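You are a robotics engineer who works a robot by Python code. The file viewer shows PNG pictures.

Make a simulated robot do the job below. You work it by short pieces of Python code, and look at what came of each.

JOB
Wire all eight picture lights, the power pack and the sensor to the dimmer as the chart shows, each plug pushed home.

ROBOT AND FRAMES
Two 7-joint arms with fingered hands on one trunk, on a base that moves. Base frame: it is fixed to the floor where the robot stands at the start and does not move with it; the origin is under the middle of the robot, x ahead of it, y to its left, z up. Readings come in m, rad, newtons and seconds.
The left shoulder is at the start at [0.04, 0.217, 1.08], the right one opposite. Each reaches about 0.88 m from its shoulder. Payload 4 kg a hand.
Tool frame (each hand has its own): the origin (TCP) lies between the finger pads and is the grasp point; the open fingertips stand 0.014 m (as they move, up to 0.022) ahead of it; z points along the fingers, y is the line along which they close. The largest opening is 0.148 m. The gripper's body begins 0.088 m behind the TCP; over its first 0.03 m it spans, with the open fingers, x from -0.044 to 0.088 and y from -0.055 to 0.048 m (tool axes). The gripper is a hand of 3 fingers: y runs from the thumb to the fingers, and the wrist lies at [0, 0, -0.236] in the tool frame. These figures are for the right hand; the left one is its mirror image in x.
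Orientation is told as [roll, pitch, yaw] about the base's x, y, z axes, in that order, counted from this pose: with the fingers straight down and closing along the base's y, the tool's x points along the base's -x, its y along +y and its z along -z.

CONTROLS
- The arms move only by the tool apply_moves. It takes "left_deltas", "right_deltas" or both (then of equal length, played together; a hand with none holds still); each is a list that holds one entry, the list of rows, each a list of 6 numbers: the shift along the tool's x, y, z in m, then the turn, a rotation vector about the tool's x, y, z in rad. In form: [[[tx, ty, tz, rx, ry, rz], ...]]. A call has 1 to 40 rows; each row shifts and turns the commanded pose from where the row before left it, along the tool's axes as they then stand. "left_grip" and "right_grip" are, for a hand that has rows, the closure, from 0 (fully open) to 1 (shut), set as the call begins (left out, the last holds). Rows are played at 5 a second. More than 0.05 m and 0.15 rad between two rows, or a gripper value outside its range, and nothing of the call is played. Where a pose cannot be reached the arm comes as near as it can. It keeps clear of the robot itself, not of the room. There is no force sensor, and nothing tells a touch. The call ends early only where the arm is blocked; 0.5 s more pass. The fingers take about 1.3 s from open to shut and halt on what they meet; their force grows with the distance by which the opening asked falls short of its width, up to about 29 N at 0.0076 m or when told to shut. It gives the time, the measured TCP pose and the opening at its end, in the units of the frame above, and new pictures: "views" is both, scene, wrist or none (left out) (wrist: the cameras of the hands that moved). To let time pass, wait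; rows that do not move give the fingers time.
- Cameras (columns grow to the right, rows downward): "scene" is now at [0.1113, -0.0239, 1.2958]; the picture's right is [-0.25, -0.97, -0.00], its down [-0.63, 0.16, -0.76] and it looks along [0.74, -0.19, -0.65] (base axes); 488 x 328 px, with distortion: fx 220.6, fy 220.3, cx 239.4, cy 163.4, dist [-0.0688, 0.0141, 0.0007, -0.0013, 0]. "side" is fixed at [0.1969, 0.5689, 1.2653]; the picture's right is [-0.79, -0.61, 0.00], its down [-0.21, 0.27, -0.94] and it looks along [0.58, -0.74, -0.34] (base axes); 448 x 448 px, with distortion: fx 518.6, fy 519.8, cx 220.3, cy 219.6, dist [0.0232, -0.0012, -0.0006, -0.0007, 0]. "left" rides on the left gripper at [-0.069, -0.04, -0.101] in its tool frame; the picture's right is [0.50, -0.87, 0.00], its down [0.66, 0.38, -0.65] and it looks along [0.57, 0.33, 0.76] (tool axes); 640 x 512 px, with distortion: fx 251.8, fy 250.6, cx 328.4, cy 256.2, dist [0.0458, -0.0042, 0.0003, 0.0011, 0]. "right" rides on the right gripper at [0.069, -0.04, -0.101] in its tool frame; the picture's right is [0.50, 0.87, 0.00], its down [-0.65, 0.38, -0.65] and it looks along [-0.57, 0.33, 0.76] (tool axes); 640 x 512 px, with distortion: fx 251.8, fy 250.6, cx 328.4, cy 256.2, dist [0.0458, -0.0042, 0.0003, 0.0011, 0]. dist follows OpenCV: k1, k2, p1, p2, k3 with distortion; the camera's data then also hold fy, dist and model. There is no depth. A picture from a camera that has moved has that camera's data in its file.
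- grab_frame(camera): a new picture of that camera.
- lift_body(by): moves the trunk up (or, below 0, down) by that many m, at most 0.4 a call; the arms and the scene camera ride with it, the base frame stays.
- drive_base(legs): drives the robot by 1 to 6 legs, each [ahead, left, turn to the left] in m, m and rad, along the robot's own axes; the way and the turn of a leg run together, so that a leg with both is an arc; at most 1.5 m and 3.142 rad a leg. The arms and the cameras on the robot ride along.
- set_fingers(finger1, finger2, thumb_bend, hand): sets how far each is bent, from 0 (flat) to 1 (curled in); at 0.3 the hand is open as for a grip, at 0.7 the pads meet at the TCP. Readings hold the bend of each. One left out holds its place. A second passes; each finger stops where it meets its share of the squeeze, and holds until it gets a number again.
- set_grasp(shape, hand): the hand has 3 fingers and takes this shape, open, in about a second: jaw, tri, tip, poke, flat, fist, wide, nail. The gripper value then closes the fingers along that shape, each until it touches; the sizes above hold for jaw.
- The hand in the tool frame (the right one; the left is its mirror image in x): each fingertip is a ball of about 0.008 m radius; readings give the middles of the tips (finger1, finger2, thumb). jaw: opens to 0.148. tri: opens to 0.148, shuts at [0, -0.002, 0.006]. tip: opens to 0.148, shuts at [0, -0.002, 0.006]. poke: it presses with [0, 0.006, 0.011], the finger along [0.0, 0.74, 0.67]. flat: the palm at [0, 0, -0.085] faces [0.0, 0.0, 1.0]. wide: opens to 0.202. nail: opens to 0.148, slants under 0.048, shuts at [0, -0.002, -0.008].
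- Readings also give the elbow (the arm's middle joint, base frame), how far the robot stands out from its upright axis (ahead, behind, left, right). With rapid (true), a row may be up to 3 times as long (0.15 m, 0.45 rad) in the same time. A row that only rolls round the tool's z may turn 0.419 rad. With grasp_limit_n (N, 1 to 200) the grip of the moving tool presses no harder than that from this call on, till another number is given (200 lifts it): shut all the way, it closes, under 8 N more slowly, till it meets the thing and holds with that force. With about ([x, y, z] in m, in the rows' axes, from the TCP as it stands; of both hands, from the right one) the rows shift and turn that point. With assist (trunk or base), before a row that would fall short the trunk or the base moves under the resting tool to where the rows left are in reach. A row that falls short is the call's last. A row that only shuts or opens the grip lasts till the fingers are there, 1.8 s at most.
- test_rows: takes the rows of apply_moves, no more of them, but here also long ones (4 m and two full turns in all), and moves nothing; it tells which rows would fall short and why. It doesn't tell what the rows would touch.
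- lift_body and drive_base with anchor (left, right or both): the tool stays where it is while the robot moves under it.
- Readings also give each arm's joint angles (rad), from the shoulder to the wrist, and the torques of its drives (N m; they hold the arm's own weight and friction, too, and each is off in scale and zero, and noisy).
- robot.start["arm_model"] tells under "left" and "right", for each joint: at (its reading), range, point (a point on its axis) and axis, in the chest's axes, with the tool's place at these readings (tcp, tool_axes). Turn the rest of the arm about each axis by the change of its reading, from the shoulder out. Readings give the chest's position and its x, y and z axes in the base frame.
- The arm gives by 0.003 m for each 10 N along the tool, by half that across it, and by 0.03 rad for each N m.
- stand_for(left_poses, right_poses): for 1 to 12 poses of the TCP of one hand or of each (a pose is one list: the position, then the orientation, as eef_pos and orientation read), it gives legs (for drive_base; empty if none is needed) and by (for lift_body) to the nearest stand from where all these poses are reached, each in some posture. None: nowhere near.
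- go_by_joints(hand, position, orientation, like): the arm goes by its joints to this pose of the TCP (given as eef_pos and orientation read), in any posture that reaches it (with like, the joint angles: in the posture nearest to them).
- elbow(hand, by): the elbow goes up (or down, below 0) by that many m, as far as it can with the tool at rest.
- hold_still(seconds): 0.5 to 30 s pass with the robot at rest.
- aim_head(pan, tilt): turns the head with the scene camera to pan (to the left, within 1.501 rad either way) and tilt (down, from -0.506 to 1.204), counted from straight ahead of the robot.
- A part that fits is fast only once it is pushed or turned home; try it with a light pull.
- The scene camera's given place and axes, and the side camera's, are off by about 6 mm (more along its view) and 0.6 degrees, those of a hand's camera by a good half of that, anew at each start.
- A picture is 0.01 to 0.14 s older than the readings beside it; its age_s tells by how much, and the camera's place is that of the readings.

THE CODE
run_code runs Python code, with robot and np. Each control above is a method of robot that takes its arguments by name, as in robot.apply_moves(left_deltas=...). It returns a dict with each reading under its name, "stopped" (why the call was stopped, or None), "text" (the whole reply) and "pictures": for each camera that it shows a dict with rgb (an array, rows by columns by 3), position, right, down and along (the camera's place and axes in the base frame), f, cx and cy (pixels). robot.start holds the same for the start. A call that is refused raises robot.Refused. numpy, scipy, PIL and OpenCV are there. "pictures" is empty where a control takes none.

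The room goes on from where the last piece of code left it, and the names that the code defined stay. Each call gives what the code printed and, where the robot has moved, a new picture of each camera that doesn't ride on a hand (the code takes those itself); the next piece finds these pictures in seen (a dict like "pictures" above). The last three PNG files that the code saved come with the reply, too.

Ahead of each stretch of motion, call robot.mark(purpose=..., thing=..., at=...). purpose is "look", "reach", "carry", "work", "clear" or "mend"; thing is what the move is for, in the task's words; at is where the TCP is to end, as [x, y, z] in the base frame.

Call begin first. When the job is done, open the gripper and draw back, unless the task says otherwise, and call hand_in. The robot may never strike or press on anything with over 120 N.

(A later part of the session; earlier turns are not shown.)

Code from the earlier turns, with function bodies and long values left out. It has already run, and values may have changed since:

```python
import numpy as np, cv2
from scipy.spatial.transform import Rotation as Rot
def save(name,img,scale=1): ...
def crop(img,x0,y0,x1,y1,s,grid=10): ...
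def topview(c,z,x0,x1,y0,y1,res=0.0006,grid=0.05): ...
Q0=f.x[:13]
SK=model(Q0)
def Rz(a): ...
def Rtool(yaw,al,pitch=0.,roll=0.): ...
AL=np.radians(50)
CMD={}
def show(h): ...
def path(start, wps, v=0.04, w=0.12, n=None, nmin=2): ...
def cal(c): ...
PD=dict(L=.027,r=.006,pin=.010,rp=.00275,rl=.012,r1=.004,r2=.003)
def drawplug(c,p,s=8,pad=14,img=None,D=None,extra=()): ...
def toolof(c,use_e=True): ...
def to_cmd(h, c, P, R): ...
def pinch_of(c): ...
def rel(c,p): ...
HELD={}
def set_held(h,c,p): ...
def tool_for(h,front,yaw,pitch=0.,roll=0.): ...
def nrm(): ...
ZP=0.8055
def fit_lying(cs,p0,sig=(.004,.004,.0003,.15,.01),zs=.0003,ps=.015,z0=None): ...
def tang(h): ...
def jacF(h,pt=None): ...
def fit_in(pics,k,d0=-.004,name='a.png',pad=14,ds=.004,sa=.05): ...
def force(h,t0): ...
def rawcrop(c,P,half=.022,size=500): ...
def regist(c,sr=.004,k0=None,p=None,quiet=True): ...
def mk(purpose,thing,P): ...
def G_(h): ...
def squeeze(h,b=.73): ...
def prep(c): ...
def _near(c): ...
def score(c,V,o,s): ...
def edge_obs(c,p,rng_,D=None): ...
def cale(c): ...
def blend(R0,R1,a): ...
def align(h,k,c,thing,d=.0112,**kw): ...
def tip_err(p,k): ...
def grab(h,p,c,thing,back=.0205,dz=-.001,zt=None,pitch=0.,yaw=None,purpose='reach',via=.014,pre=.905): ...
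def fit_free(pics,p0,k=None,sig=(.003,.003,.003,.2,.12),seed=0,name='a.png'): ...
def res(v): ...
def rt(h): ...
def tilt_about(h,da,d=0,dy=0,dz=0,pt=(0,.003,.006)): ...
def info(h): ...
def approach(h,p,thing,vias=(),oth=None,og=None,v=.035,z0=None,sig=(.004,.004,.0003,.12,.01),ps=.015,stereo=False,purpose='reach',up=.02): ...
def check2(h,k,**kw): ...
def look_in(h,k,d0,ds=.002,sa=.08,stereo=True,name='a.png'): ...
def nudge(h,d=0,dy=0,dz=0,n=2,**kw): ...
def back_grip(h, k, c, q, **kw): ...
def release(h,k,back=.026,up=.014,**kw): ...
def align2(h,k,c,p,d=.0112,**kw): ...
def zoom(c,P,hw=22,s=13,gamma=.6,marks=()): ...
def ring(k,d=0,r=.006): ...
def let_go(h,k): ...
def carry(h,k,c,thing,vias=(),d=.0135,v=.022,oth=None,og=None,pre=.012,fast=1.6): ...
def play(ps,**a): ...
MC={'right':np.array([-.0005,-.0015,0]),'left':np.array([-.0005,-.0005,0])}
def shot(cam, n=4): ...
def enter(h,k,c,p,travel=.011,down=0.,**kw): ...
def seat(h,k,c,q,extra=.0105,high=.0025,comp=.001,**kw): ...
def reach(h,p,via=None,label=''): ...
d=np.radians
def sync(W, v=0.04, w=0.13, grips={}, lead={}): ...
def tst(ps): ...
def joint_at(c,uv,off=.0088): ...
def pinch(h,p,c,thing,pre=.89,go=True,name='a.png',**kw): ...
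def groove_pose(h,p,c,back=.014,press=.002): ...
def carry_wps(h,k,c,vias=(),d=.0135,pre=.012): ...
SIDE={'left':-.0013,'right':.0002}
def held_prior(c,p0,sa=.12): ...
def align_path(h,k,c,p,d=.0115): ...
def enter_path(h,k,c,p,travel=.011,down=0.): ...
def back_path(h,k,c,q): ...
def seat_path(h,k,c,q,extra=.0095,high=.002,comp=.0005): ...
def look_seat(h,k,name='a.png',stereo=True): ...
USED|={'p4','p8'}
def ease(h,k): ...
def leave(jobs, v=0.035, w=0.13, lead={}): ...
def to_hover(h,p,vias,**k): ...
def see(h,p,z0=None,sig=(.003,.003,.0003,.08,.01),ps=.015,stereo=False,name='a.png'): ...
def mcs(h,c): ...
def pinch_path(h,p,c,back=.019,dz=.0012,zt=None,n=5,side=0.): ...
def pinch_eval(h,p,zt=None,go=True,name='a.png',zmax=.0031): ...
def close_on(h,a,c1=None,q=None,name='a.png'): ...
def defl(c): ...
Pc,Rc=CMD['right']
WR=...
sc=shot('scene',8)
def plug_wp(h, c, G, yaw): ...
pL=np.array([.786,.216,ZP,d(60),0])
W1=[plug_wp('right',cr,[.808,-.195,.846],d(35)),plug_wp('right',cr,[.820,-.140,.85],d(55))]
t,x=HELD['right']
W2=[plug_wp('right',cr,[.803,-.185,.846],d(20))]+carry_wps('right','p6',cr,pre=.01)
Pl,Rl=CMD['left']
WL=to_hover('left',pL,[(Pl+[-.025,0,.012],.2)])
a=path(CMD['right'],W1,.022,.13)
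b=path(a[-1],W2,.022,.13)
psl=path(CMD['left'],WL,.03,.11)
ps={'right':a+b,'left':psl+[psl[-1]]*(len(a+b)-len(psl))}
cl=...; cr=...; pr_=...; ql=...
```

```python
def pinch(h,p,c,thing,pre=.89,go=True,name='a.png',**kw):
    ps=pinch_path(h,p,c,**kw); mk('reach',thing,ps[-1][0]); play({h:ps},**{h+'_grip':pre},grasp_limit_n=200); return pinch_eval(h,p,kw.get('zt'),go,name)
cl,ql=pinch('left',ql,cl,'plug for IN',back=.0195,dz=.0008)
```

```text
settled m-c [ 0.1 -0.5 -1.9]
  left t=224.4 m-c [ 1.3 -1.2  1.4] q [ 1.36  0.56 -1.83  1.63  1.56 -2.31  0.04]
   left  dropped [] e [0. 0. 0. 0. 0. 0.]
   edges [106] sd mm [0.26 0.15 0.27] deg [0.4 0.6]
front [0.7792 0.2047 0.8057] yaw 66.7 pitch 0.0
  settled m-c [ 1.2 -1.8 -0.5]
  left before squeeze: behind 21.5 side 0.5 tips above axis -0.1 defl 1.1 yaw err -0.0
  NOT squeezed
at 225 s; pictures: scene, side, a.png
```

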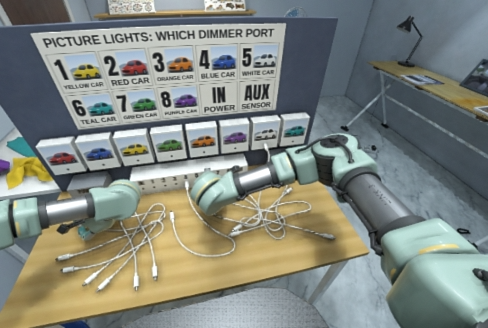

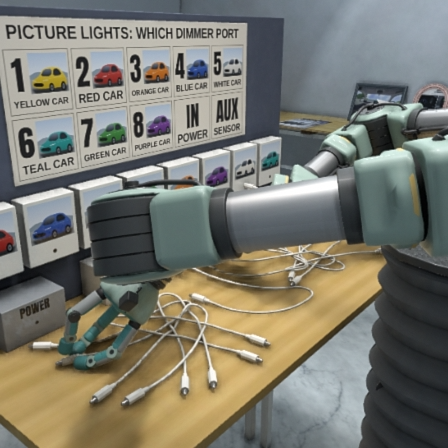

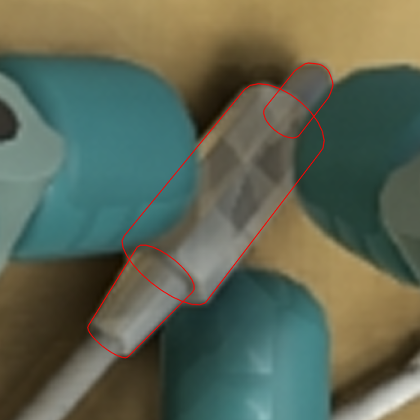

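```python
def fix_pinch(h,q,fwd,up,side=0.,name='a.png'):
    Pc,Rc=CMD[h]; play({h:path(CMD[h],[(Pc+Rz(q[3])@[fwd,side,up],Rc)],n=2)}); return pinch_eval(h,q,name=name)
cl,ql=fix_pinch('left',ql,.002,.0012)
```

```text
left t=225.7 m-c [ 0.7 -0.2  3.3] q [ 1.36  0.56 -1.82  1.63  1.55 -2.3   0.03]
   left POWER dropped [] e [ 0.1 -1.4  0.1  1.1  0.1 -0.4]
   edges [119] sd mm [0.24 0.13 0.26] deg [0.4 0.6]
front [0.7795 0.2054 0.8058] yaw 67.1 pitch 0.3
  settled m-c [ 1.6 -1.5  0.7]
  left before squeeze: behind 18.8 side -0.3 tips above axis 2.0 defl -0.9 yaw err -0.5
   tips [[-10.5, 3.9, 5.4], [12.0, 4.3, 7.2], [0.2, -15.6, 5.8]]
   left  dropped [] e [0. 0. 0. 0. 0. 0.]
   edges [99] sd mm [0.37 0.19 0.41] deg [0.6 0.8]
front [0.781  0.2084 0.8052] yaw 67.9 pitch 0.5 | ahead 19.4 side -1.5 up -2.2 | alpha 49.7 yaw-in-hand -1.3
  after squeeze: defl 3.5
at 227 s; pictures: scene, side, a.png
```

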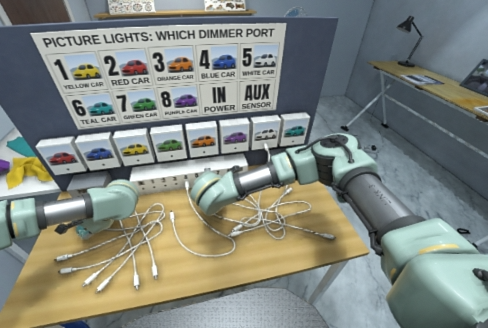

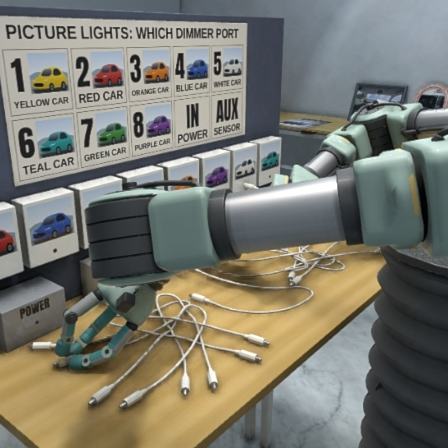

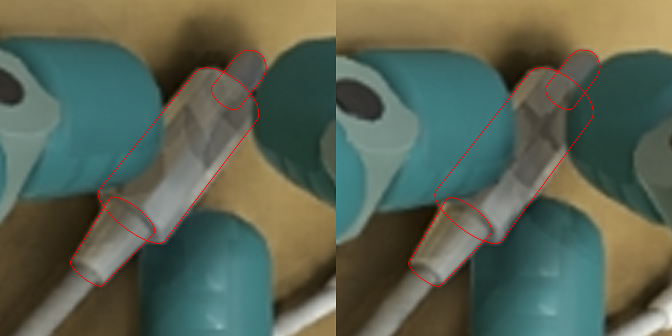

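```python
G0=pinch_of(cl)[0]; y0=ql[3]
W=[plug_wp('left',cl,G0+.012*Rz(y0)[:,0]+[0,0,.016],y0),plug_wp('left',cl,G0+.032*Rz(y0)[:,0]+[0,0,.04],y0-.08),plug_wp('left',cl,[.80,.13,.865],d(22)),plug_wp('left',cl,[.805,.045,.853],d(0))]
W+=carry_wps('left','IN',cl,pre=.01)
ps={'left':path(CMD['left'],W,.022,.11)}
if tst(ps):
    mk('carry','plug to IN',W[-1][0]); play(ps)
    cl,pl,_=check2('left','IN',name='b.png'); cr,pr_,_=check2('right','p6',name='a.png',sp=.002,sa=.1)
```

```text
17 rows: every row is in reach
left fingertips at the last pose, as now bent (base frame): [[0.832, 0.028, 0.832], [0.832, 0.005, 0.831], [0.845, 0.017, 0.847]]
  left t=231.0 m-c [ 0.3 -0.6 -0.9] q [ 1.36  0.65 -1.79  1.87  0.77 -1.35 -1.2 ]
   left IN,p2,p3,green,orange,purple dropped [] e [-0.2 -0.5  0.3 -1.1  1.  -1.8]
   right p3,p7,red,blue,yellow,green,orange dropped ['p6'] e [-0.2  0.3  0.4  0.2  0.1  0.6]
 expected   front vs IN: depth -13.1 side -2.0 up -2.2 | tip side -2.0 up -2.3 | yaw 0.2 pitch -0.5
   edges [71, 13] sd mm [0.4  0.16 0.2 ] deg [0.4 0.7]
   ahead 18.2 side -1.7 up -5.6 | alpha 51.6 yaw-in-hand 5.9
 seen       front vs IN: depth -14.4 side -4.4 up -6.3 | tip side -5.5 up -6.7 | yaw -7.0 pitch -2.4
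  defl 1.4
   edges [70] sd mm [0.51 0.44 0.69] deg [0.9 1.6]
front [0.8508 0.013  0.8222] yaw -9.7 pitch -4.4 | ahead 18.4 side -1.7 up -5.7 | alpha 53.6 yaw-in-hand 7.1
 own only   front vs IN: depth -14.5 side -4.8 up -7.0 | tip side -6.1 up -7.7 | yaw -8.2 pitch -4.4
   right p3,p7,red,blue,yellow,green,orange dropped ['p6'] e [-0.2  0.3  0.4  0.2  0.1  0.6]
   left IN,p2,p3,green,orange,purple dropped [] e [-0.2 -0.5  0.3 -1.1  1.  -1.8]
 expected   front vs p6: depth -13.7 side 1.2 up -4.1 | tip side 2.0 up -4.7 | yaw 5.3 pitch -3.4
   edges [81, 52] sd mm [0.17 0.13 0.12] deg [0.4 0.7]
   ahead 19.2 side 1.1 up -2.4 | alpha 54.3 yaw-in-hand -7.1
 seen       front vs p6: depth -13.5 side 1.5 up -5.2 | tip side 2.4 up -5.9 | yaw 5.8 pitch -4.6
  defl 0.2
   edges [84] sd mm [0.4  0.33 0.54] deg [0.6 1.1]
front [ 0.8468 -0.1964  0.8239] yaw 3.6 pitch -2.7 | ahead 19.5 side 0.7 up -3.2 | alpha 52.4 yaw-in-hand -6.4
 own only   front vs p6: depth -13.1 side 1.8 up -5.3 | tip side 2.6 up -5.7 | yaw 5.1 pitch -2.7
at 231 s; pictures: scene, side, b.png, a.png
```

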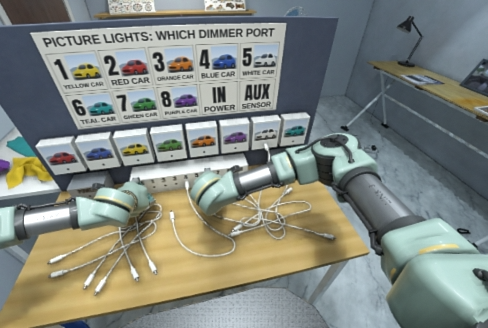

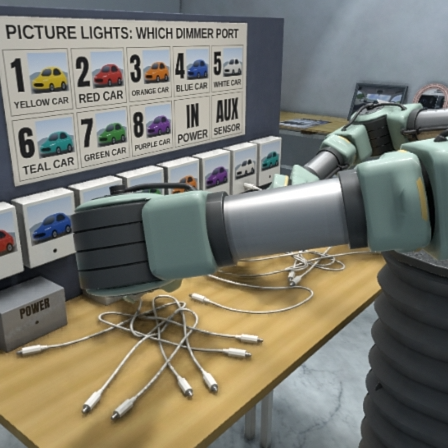

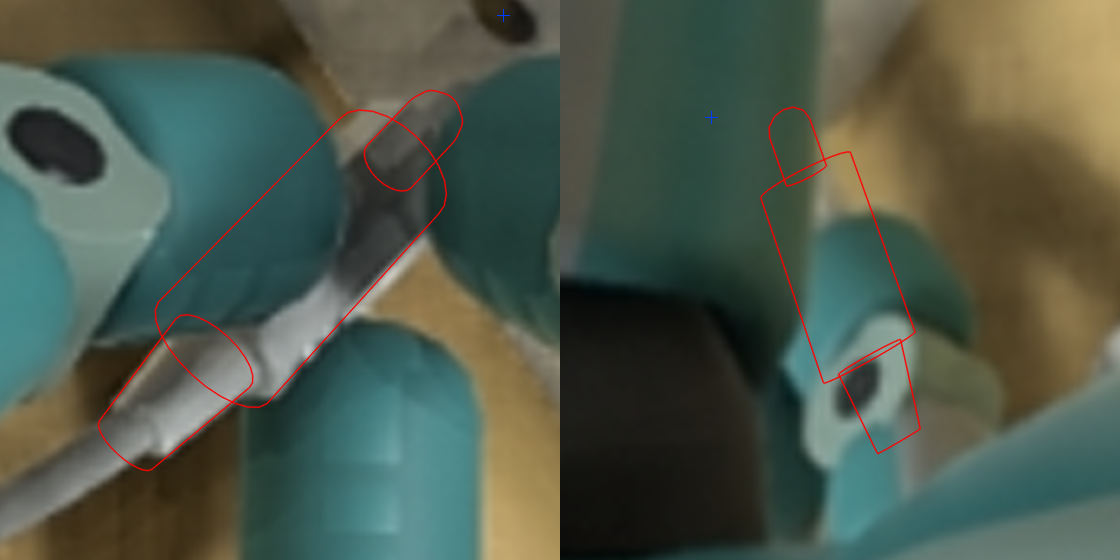

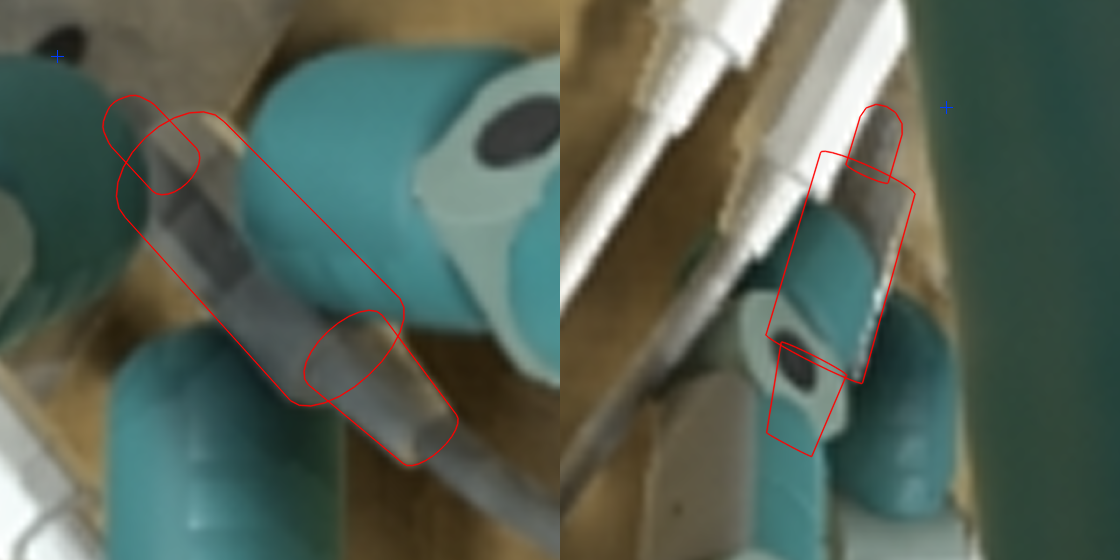

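```python
RES={'left':0.,'right':0.}
def at_socket(h,k,d,roll=0.,off=(0,0,0)):
    yw=Q0[3]+RES[h]; tip=SK[k]-(d-PD['pin'])*nrm()+off
    return tool_for(h,tip-PD['pin']*Rz(yw)[:,0],yw,0,roll)
RES={'left':d(-2.5),'right':d(2)}
ps={'left':path(CMD['left'],[align_path('left','IN',cl,pl,.012)[-1]],n=4),'right':path(CMD['right'],[align_path('right','p6',cr,pr_,.012)[-1]],n=4)}
mk('work','line the plugs up with IN and port 6',ps['right'][-1][0]); play(ps)
cl,pl,_=check2('left','IN',name='b.png'); cr,pr_,_=check2('right','p6',name='a.png')
```

```text
left t=232.4 m-c [ 0.5 -0.4  0.5] q [ 1.34  0.63 -1.76  1.88  0.75 -1.46 -1.09]
  right t=232.4 m-c [ 0.2 -1.9 -1.3] q [ 1.38  0.29 -1.87  1.75  0.9  -1.75 -0.74]
   left IN,p2,p3,p6,yellow,green dropped ['orange'] e [-0.1 -1.   0.2  0.2 -0.1 -0.2]
   right p2,p3,p7,blue,yellow,green,orange dropped ['IN', 'p6'] e [-0.9 -0.9 -0.4 -1.2 -0.7  0.4]
 expected   front vs IN: depth -12.0 side 1.0 up 0.5 | tip side 0.5 up 0.5 | yaw -2.6 pitch 0.2
   edges [68, 7] sd mm [0.38 0.2  0.26] deg [0.8 1.3]
   ahead 18.6 side -2.5 up -4.5 | alpha 52.3 yaw-in-hand 7.0
 seen       front vs IN: depth -11.6 side 1.4 up 1.4 | tip side 0.8 up 1.3 | yaw -3.7 pitch -0.4
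  defl 1.6
   edges [72] sd mm [0.39 0.34 0.52] deg [0.6 1.1]
front [0.8543 0.0183 0.8295] yaw -5.6 pitch -1.2 | ahead 19.2 side -2.0 up -5.3 | alpha 53.0 yaw-in-hand 7.5
 own only   front vs IN: depth -11.1 side 0.6 up 0.3 | tip side -0.0 up 0.1 | yaw -4.2 pitch -1.2
   right p2,p3,p7,blue,yellow,green,orange dropped ['p6'] e [-0.9 -0.9 -0.4 -1.2 -0.7  0.4]
   left p2,p3,p6,yellow,green dropped ['IN', 'orange'] e [ 0.  -1.   0.2  0.1 -0.4 -0.5]
 expected   front vs p6: depth -12.1 side -0.8 up 0.7 | tip side -0.5 up 0.7 | yaw 1.8 pitch -0.2
   edges [75, 44] sd mm [0.18 0.13 0.12] deg [0.5 0.8]
   ahead 19.3 side 1.1 up -2.7 | alpha 54.3 yaw-in-hand -7.2
 seen       front vs p6: depth -12.0 side -0.7 up 0.5 | tip side -0.4 up 0.5 | yaw 1.8 pitch -0.2
  defl 0.2
   edges [82] sd mm [0.45 0.33 0.59] deg [0.7 1.4]
front [ 0.8481 -0.1989  0.8296] yaw -0.5 pitch 1.5 | ahead 19.5 side 0.7 up -3.3 | alpha 52.6 yaw-in-hand -6.3
 own only   front vs p6: depth -11.7 side -0.6 up 0.4 | tip side -0.5 up 0.7 | yaw 1.0 pitch 1.5
at 232 s; pictures: scene, side, b.png, a.png
```

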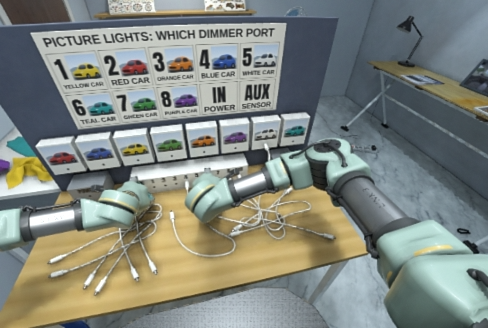

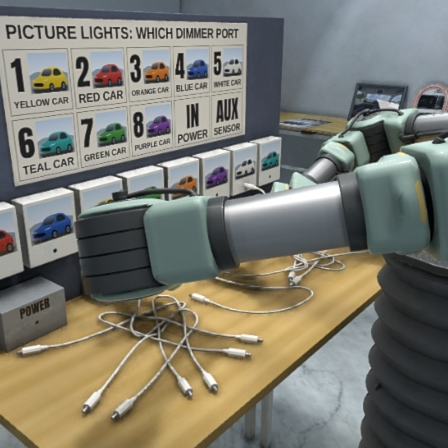

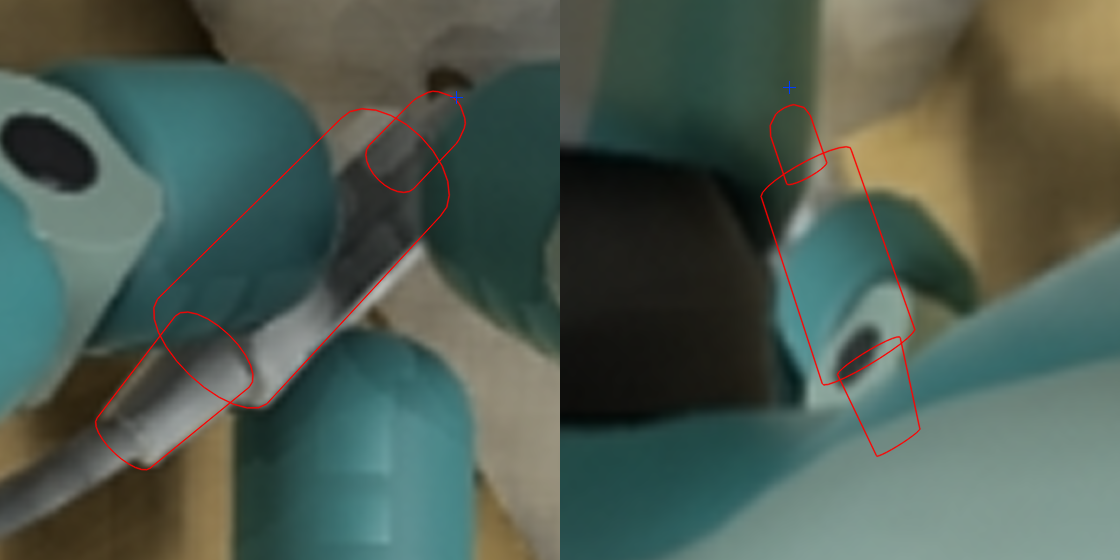

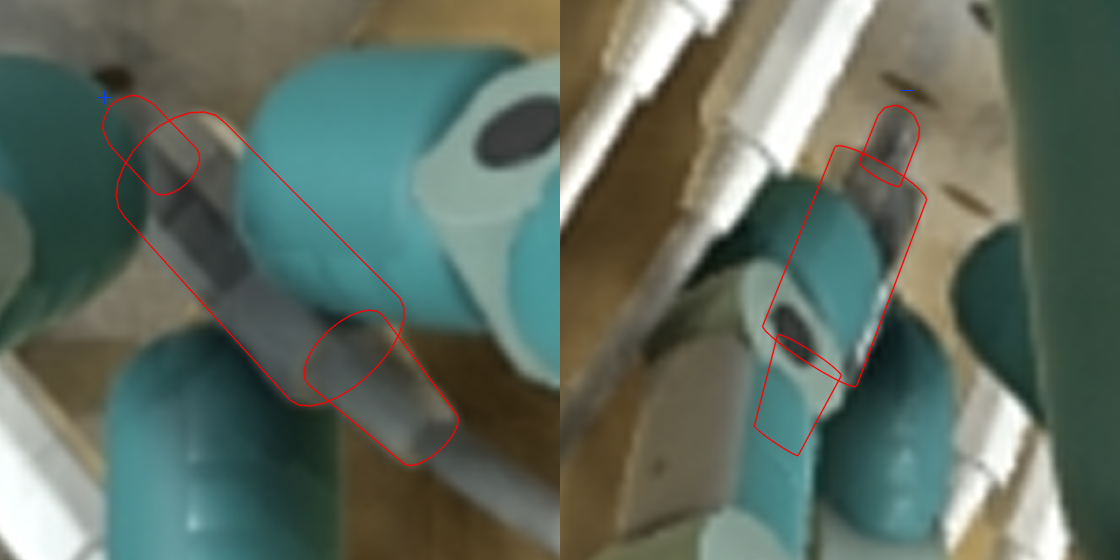

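```python
pl2=pl.copy(); pl2[:3]+=[.0002,-.0003,-.0005]
ps={'left':enter_path('left','IN',cl,pl2,travel=.0085,down=.001),'right':enter_path('right','p6',cr,pr_,travel=.009)}
mk('work','start the plugs into IN and port 6',ps['right'][-1][0]); play(ps); USED|={'IN','p6'}
cr,qr,_=look_in('right','p6',-.0058,name='a.png'); cl,ql,_=look_in('left','IN',-.0058,name='b.png')
```

```text
left t=234.6 m-c [-1.3 -0.3 -0.2] q [ 1.33  0.61 -1.76  1.83  0.75 -1.45 -1.09]
  right t=234.6 m-c [-3.6 -3.1 -0.2] q [ 1.39  0.29 -1.87  1.71  0.89 -1.7  -0.77]
   right p1,p2,p3,p7,blue,yellow,green,orange dropped [] e [ 1.1 -0.5 -0.1  0.6 -0.6  0.1]
   left p1,p2,p3,yellow,green dropped [] e [ 0.8 -2.  -0.3 -0.2  0.1 -1.4]
   edges [74, 29] sd mm [0.23 0.17 0.18] deg [0.5 0.8]
   front vs p6: depth -6.0 side -0.7 up -0.5 | tip side 0.3 up -0.3 | yaw 5.6 pitch 0.7
  defl -2.8 ahead 17.0 side 0.9 up -3.1 | alpha 53.2 yaw-in-hand -10.8 F 5.1 thumb gap 2.5
   left p1,p2,p3,yellow,green dropped [] e [ 0.8 -2.  -0.2 -0.2  0.1 -1.4]
   right p1,p2,p3,p7,blue,yellow,green,orange dropped [] e [ 1.1 -0.5 -0.1  0.6 -0.6  0. ]
   edges [12, 9] sd mm [1.66 0.59 0.52] deg [1.7 3.6]
   front vs IN: depth -5.3 side 1.2 up -0.1 | tip side -0.5 up 0.2 | yaw -10.2 pitch 2.2
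  defl -0.2 ahead 14.8 side -5.6 up -6.8 | alpha 50.1 yaw-in-hand 14.5 F 0.1 thumb gap 0.7
at 235 s; pictures: scene, side, a.png, b.png
```

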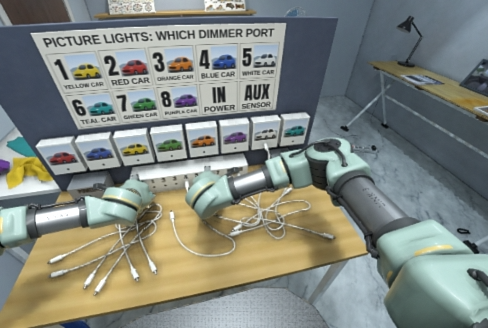

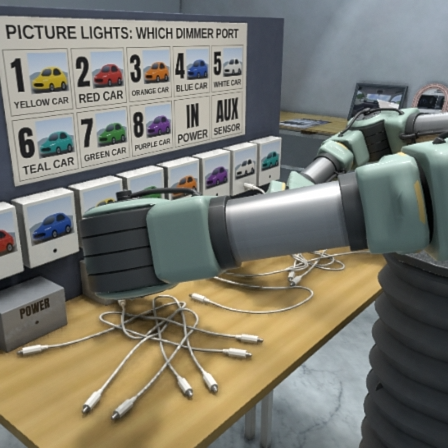

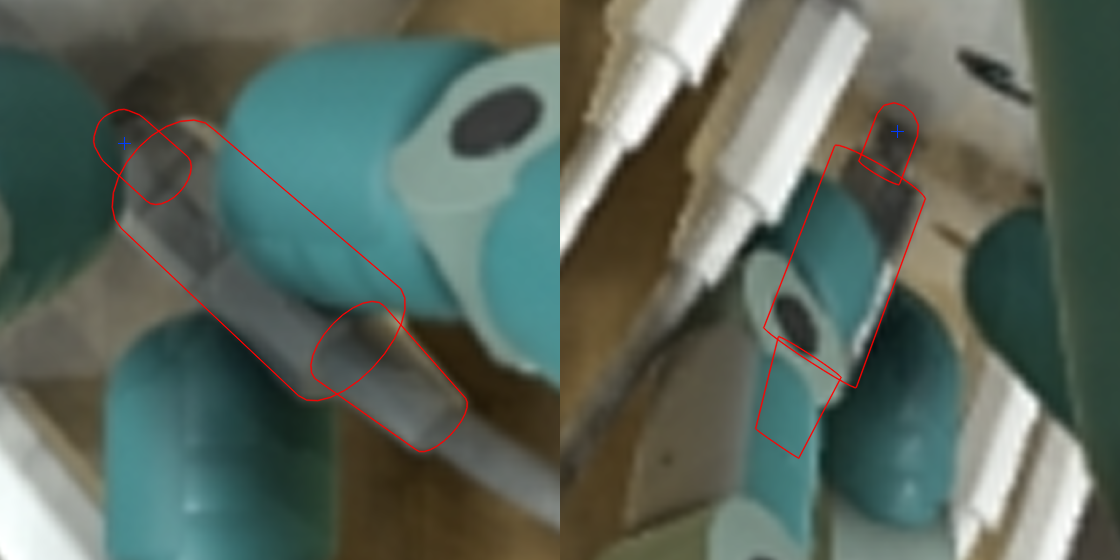

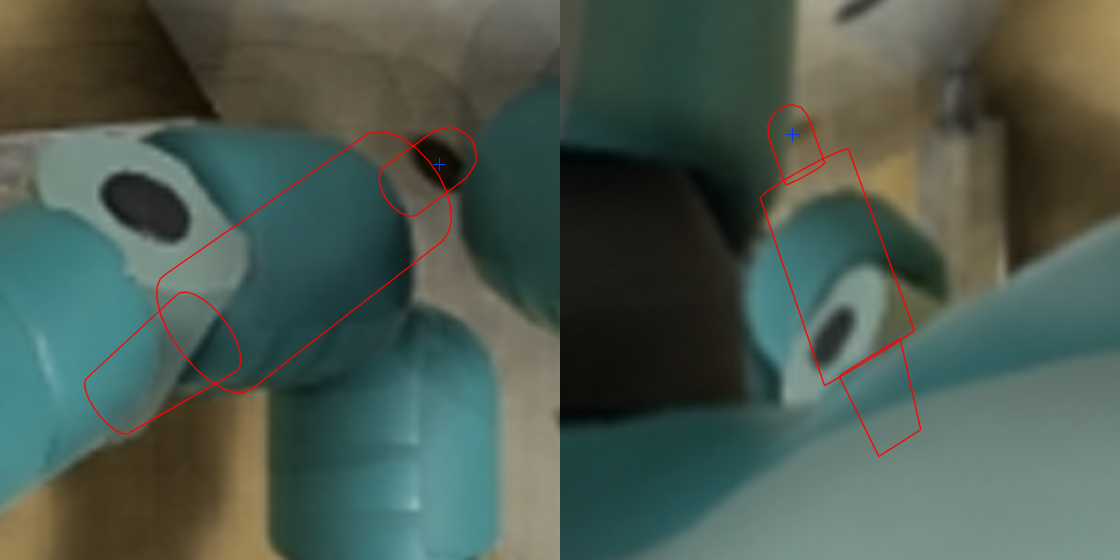

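```python
USED.discard('IN')
mk('work','straighten the plug in port 6',CMD['right'][0]+[.001,.003,0]); squeeze('right'); nudge('right',.0015,.003,0,n=2)
cr,qr,o_=look_in('right','p6',-.0055,name='a.png')
sc=shot('scene',8); sd=shot('side',6)
save('b.png',np.hstack([o_[0]['rgb'],cv2.resize(crop(sd['rgb'],10,270,290,430,4,0),(896,512))]))
```

```text
tips [[10.5, 2.5, 4.6], [-11.6, 5.3, 6.2], [0.1, -16.3, 6.2]]
   right p1,p2,p3,p7,yellow,green,orange dropped [] e [ 0.7  0.1 -0.3  0.2 -0.1  0.9]
   left IN,p1,p2,p3,yellow,green dropped [] e [ 0.8 -2.  -0.3 -0.3  0.1 -1.3]
   edges [65, 25] sd mm [0.28 0.21 0.25] deg [0.7 1. ]
   front vs p6: depth -4.6 side 0.6 up -0.3 | tip side 0.1 up 0.5 | yaw -3.3 pitch 5.0
  defl 1.2 ahead 16.4 side -0.6 up -6.6 | alpha 48.9 yaw-in-hand -2.1 F 5.1 thumb gap 1.1
at 237 s; pictures: scene, side, a.png, b.png
```

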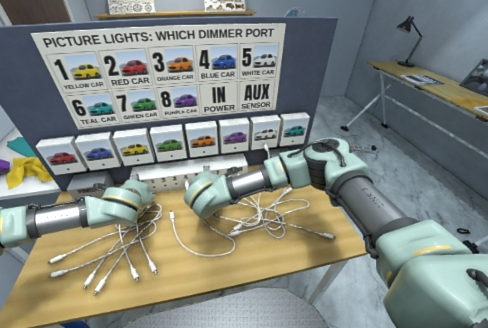

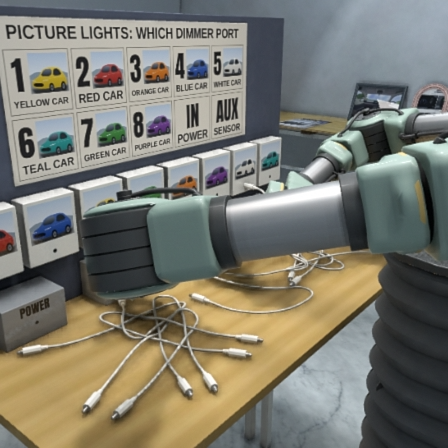

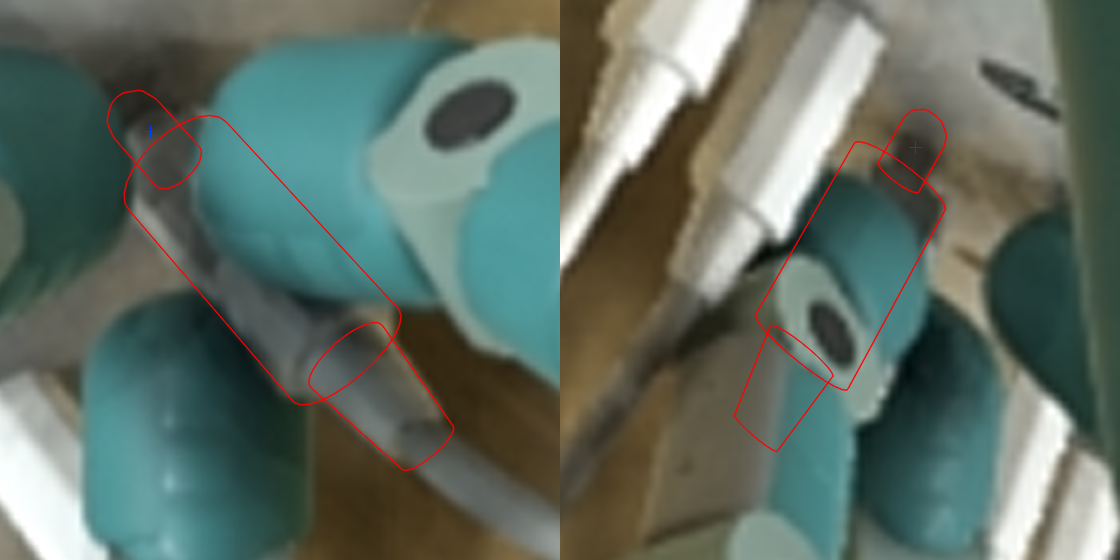

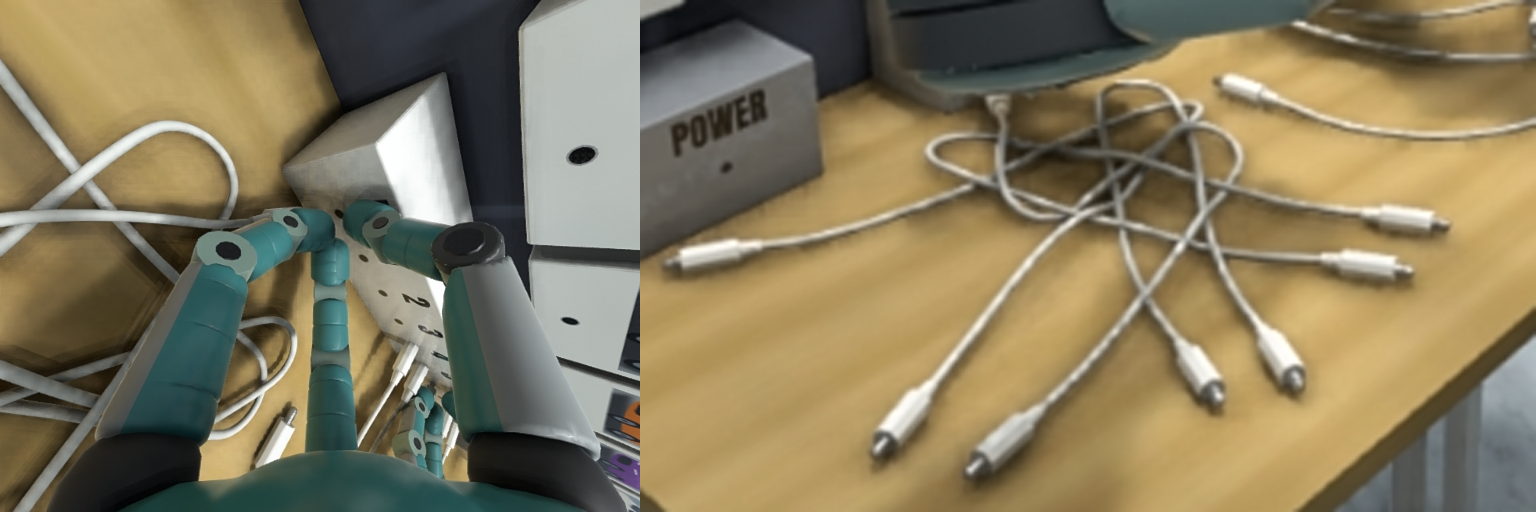

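```python
pL=np.array([.848,.022,ZP,d(-35),0])
psr=back_path('right','p6',cr,qr); psl=path(CMD['left'],to_hover('left',pL,[(CMD['left'][0]+[-.012,.002,.006],.1)],up=.025),n=len(psr))
mk('mend','grip behind the shoulder in port 6; find the dropped plug for IN',psr[-1][0]); play({'right':psr,'left':psl},right_grip=.85,left_grip=.8,grasp_limit_n=200)
cr,qr,_=look_in('right','p6',-.005,sa=.12,name='a.png',stereo=False); cl,ql=see('left',pL,sig=(.005,.005,.001,.15,.05),z0=ZP+.001,ps=.1,name='b.png')
```

```text
right t=238.3 m-c [-0.9 -2.6  0.7] q [ 1.36  0.29 -1.87  1.76  0.89 -1.77 -0.72]
  left t=238.3 m-c [-0.   0.8  1.8] q [ 1.54  0.86 -2.05  1.78  0.68 -0.42 -1.98]
   right p2,p3,p7,red,blue,yellow,green,orange dropped [] e [-0.3 -0.4  0.1 -1.3 -0.5  1.5]
   edges [88] sd mm [0.74 0.27 0.49] deg [1.  1.9]
   front vs p6: depth -6.9 side -1.5 up 0.2 | tip side -0.4 up -0.1 | yaw 6.6 pitch -1.6
  defl 0.2 ahead 32.4 side 6.2 up 6.6 | alpha 55.9 yaw-in-hand -12.0 F -2.9 thumb gap 16.1
   left IN,p1,p2,orange dropped [] e [ 0.6  1.   0.1 -0.6  1.2  0.6]
   edges [112] sd mm [0.34 0.68 0.8 ] deg [0.6 1.1]
front [0.8575 0.0229 0.8055] yaw -34.7 pitch -10.4
at 238 s; pictures: scene, side, a.png, b.png
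```

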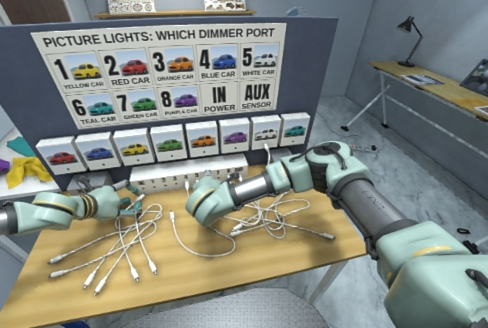

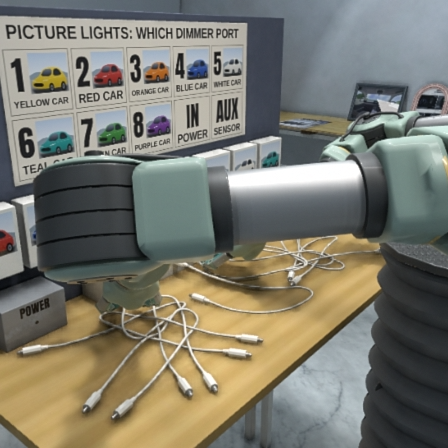

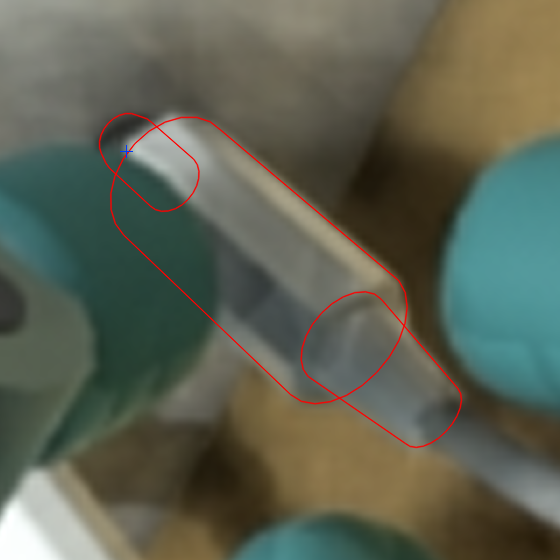

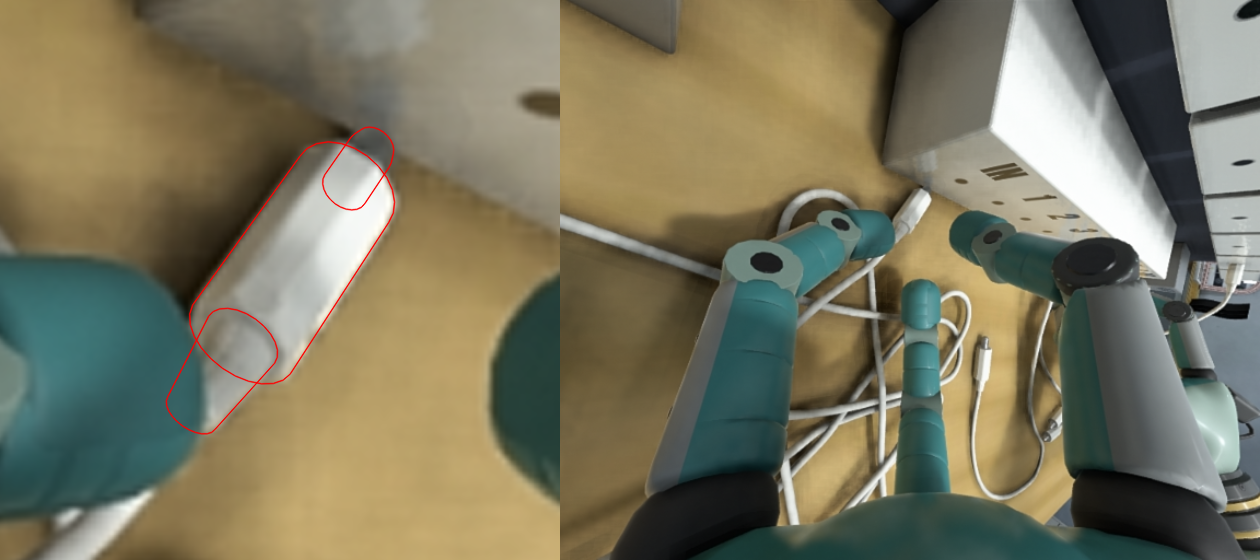

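```python
qr[:3]=SK['p6']-.0055*nrm()
psr=seat_path('right','p6',cr,qr,extra=.009,high=.002)
qflat=ql.copy(); qflat[4]=0
psl=pinch_path('left',qflat,cl,back=.0195,dz=.0022,n=len(psr))
mk('work','push the plug home in port 6; reach for the plug for IN',psr[-1][0]); squeeze('right'); play({'right':psr,'left':psl},left_grip=.89,grasp_limit_n=200)
cr,qr,_=look_seat('right','p6','a.png',stereo=False)
c1=regist(shot('left',4)); q1,cs=fit_lying([c1],ql,sig=(.0015,.0015,.001,.06,.05),z0=ZP+.002,zs=.001,ps=.2); print(rel(c1,q1),defl(c1),mcs('left',c1),pinch_of(c1)[0])
save('b.png',np.hstack([drawplug(cs[0],q1,pad=22),cv2.resize(c1['rgb'],(700,560))]))
```

```text
pinch point vs socket [-37.3   0.1   0.6]
  settled m-c [ 0.2 -0.1 -2.4]
   tips [[6.5, 0.4, 3.6], [-9.7, 1.2, 4.9], [0.2, -18.7, 6.3]]
  right t=241.6 m-c [-5.9 -1.2 -1.7] q [ 1.37  0.28 -1.87  1.72  0.88 -1.7  -0.78]
  left t=241.6 m-c [ 0.4 -0.   1.3] q [ 1.49  0.77 -2.04  1.64  0.66 -0.36 -1.99]
   right p2,p3,p7,blue,yellow,green,orange dropped [] e [ 0.1 -0.5 -1.2 -0.2  1.   1.4]
   edges [59] sd mm [0.74 0.3  0.41] deg [2.  2.3]
   front vs p6: depth -1.7 side 0.7 up 0.5 | tip side -0.7 up -0.6 | yaw -8.5 pitch -6.5
  defl 3.2 ahead 28.1 side 4.5 up 7.4 | alpha 60.3 yaw-in-hand 3.8 F 13.3 thumb gap 4.2
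   r [ 7.6 10.1] t [-6.6  1.2] z [0.7 6.1] pinch [-29.4   9.3  -3.7]
   left  dropped [] e [0. 0. 0. 0. 0. 0.]
   edges [98] sd mm [0.25 0.48 0.53] deg [1.4 2.1]
front [0.8584 0.0237 0.8061] yaw -37.0 pitch -5.6
ahead 20.9 side -1.4 up 0.3 | alpha 55.5 yaw-in-hand 2.5 2.0 [-0.0001  0.0013 -0.0006] [0.8409 0.0352 0.8078]
at 242 s; pictures: scene, side, a.png, b.png
```

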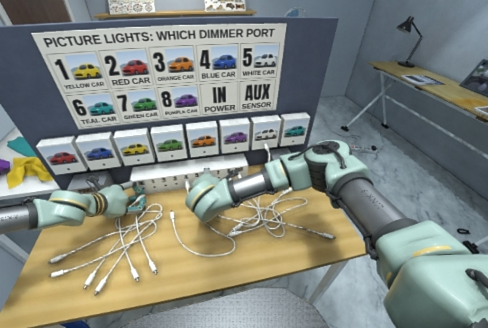

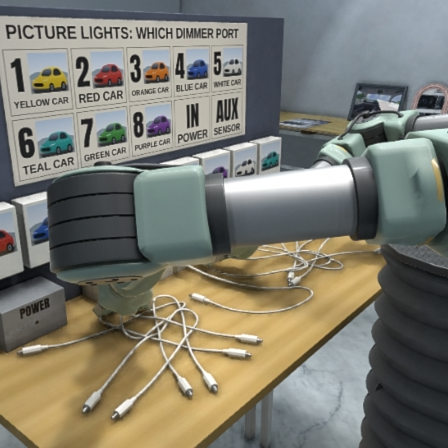

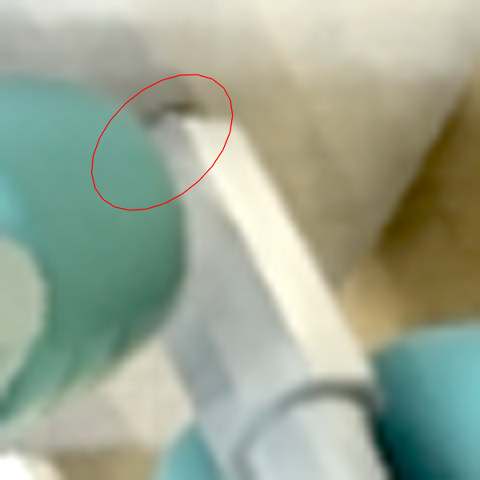

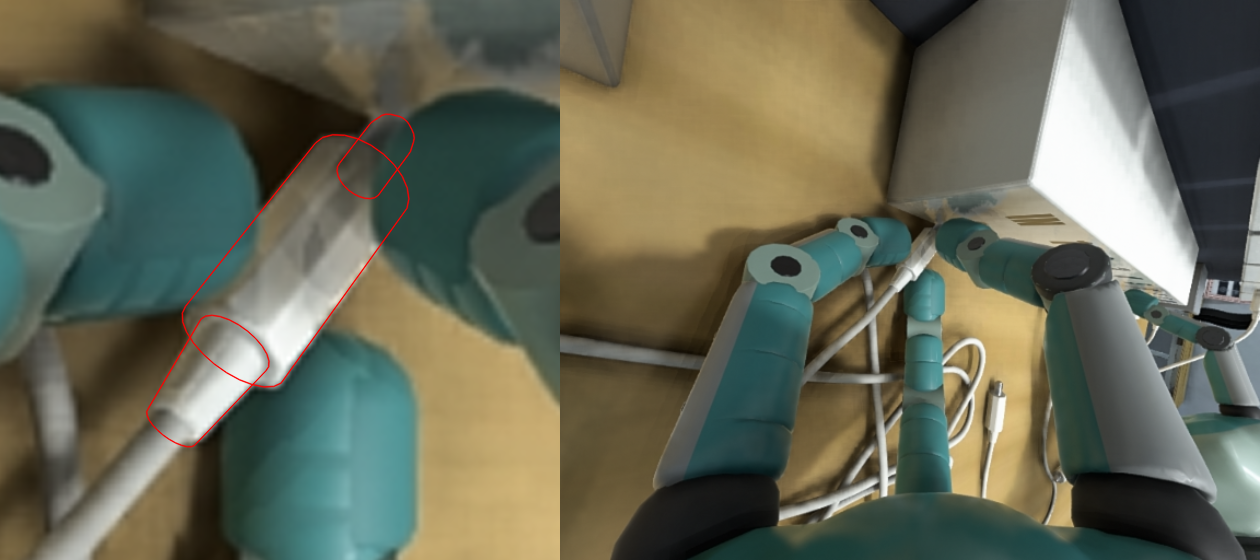

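```python
def stage2_pose(h,k,c,dep=-.0052,dy=0.,dz=-.0012,al=None):
    Pt,Rt=toolof(c); Pc,Rc=CMD[h]; mc=mcs(h,c); R=Rtool(Q0[3],AL if al is None else al); B=Rz(Q0[3])
    P=SK[k]+B@[dep-.0325,dy,dz]-R@[SIDE[h],.003,.006]; off=toolof(c,False)[0]-Pt
    return P+off-MC[h],R
E=stage2_pose('right','p6',cr,dep=-.0045); Pc,Rc=CMD['right']; A=(Pc-.009*nrm(),Rc)
mk('mend','re-grip the plug in port 6',E[0]); play({'right':[A,A]+path(A,[E],n=3)},right_grip=.84,grasp_limit_n=200)
cr,qr,_=look_in('right','p6',-.004,sa=.12,name='a.png',stereo=True)
cl,ql=close_on('left',.0205,name='b.png')
```

```text
right t=243.5 m-c [-1.5 -2.5 -0.4] q [ 1.41  0.33 -1.89  1.78  0.89 -1.59 -0.86]
   right p3,p7,red,blue,yellow,green,orange dropped [] e [ 0.7 -0.2 -0.1  0.9  1.2  1.7]
   left  dropped [] e [0. 0. 0. 0. 0. 0.]
   edges [90, 6] sd mm [0.62 0.26 0.46] deg [1.4 2.2]
   front vs p6: depth -5.3 side -0.6 up -0.1 | tip side 0.1 up -0.4 | yaw 4.5 pitch -2.0
  defl -0.6 ahead 36.6 side 5.6 up 10.2 | alpha 52.2 yaw-in-hand -4.2 F 2.1 thumb gap 15.2
   tips [[-12.3, 4.0, 6.5], [11.1, 4.6, 5.7], [0.6, -15.5, 6.2]]
   left  dropped [] e [0. 0. 0. 0. 0. 0.]
   edges [87] sd mm [0.22 0.47 0.6 ] deg [1.  1.5]
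front [0.8581 0.0232 0.8054] yaw -37.4 pitch -2.1 | ahead 20.4 side 0.1 up -0.1 | alpha 51.9 yaw-in-hand 2.8
  after squeeze: defl 3.3
at 245 s; pictures: scene, side, a.png, b.png
```

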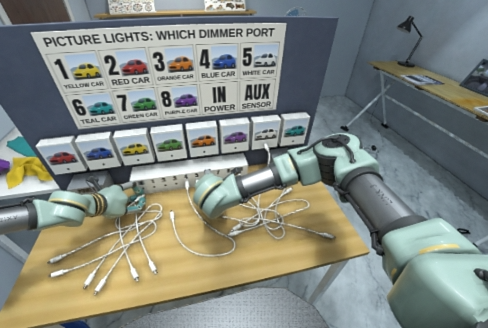

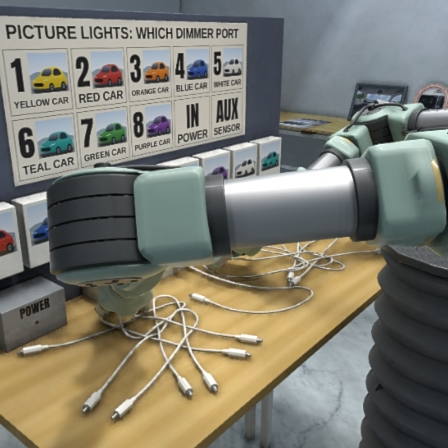

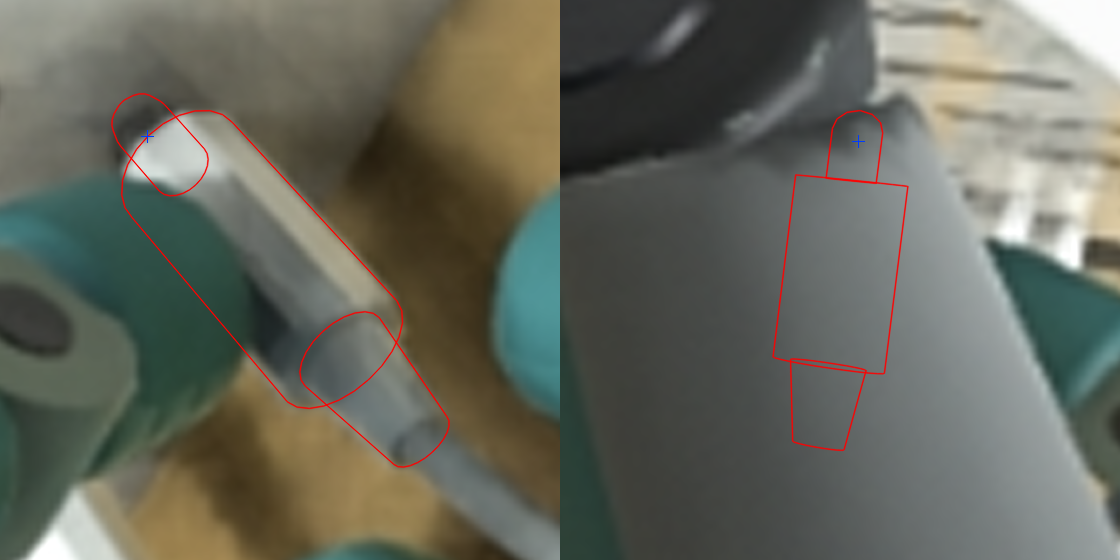

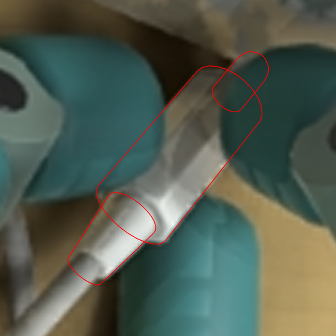

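```python
RES={'left':d(-1.5),'right':0.}
G0=pinch_of(cl)[0]
W=[plug_wp('left',cl,G0+[-.007,.002,.012],d(-33)),plug_wp('left',cl,[.824,.02,.829],d(-10))]+carry_wps('left','IN',cl,pre=.005)[1:]
ps={'left':path(CMD['left'],W,.012,.075)}
if tst(ps):
    mk('carry','plug to IN',W[-1][0]); play(ps)
    cl,pl,_=check2('left','IN',name='b.png',sp=.002); cr,qr,_=look_in('right','p6',-.005,sa=.12,name='a.png',stereo=True)
```

```text
10 rows: every row is in reach
left fingertips at the last pose, as now bent (base frame): [[0.832, 0.03, 0.829], [0.831, 0.007, 0.83], [0.843, 0.018, 0.846]]
  left t=248.1 m-c [-1.6  0.2  0.2] q [ 1.26  0.65 -1.69  1.89  0.72 -1.45 -1.16]
   left IN,p2,p3,green,orange dropped [] e [-0.2  0.5 -0.  -0.6 -0.2 -0. ]
   right p3,p7,red,blue,yellow,green,orange dropped [] e [ 0.7 -0.3 -0.   0.7  1.   1.5]
 expected   front vs IN: depth -14.7 side -0.7 up -1.1 | tip side -0.9 up -1.1 | yaw -1.3 pitch -0.1
   edges [90, 7] sd mm [0.28 0.24 0.39] deg [0.5 0.8]
   ahead 21.0 side 0.3 up -2.2 | alpha 54.1 yaw-in-hand 2.9
 seen       front vs IN: depth -13.5 side -1.8 up -4.3 | tip side -2.1 up -4.7 | yaw -1.3 pitch -2.2
  defl 2.7
   edges [88] sd mm [0.34 0.33 0.53] deg [0.8 1.3]
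front [0.8512 0.0168 0.8264] yaw -3.2 pitch -2.4 | ahead 20.3 side -0.7 up -0.7 | alpha 54.2 yaw-in-hand 3.3
 own only   front vs IN: depth -14.1 side -1.0 up -2.8 | tip side -1.2 up -3.2 | yaw -1.7 pitch -2.4
   right p3,p7,red,blue,yellow,green,orange dropped [] e [ 0.7 -0.3 -0.   0.6  1.   1.5]
   left IN,p2,p3,green,orange dropped [] e [-0.1  0.8  0.4 -0.1  0.6 -0.5]
   edges [89, 68] sd mm [0.21 0.12 0.14] deg [0.3 0.4]
   front vs p6: depth -6.2 side -1.3 up 1.0 | tip side -0.4 up 0.6 | yaw 5.3 pitch -2.4
  defl -0.3 ahead 35.6 side 5.5 up 10.5 | alpha 52.6 yaw-in-hand -5.0 F 1.9 thumb gap 14.6
at 248 s; pictures: scene, side, b.png, a.png
```

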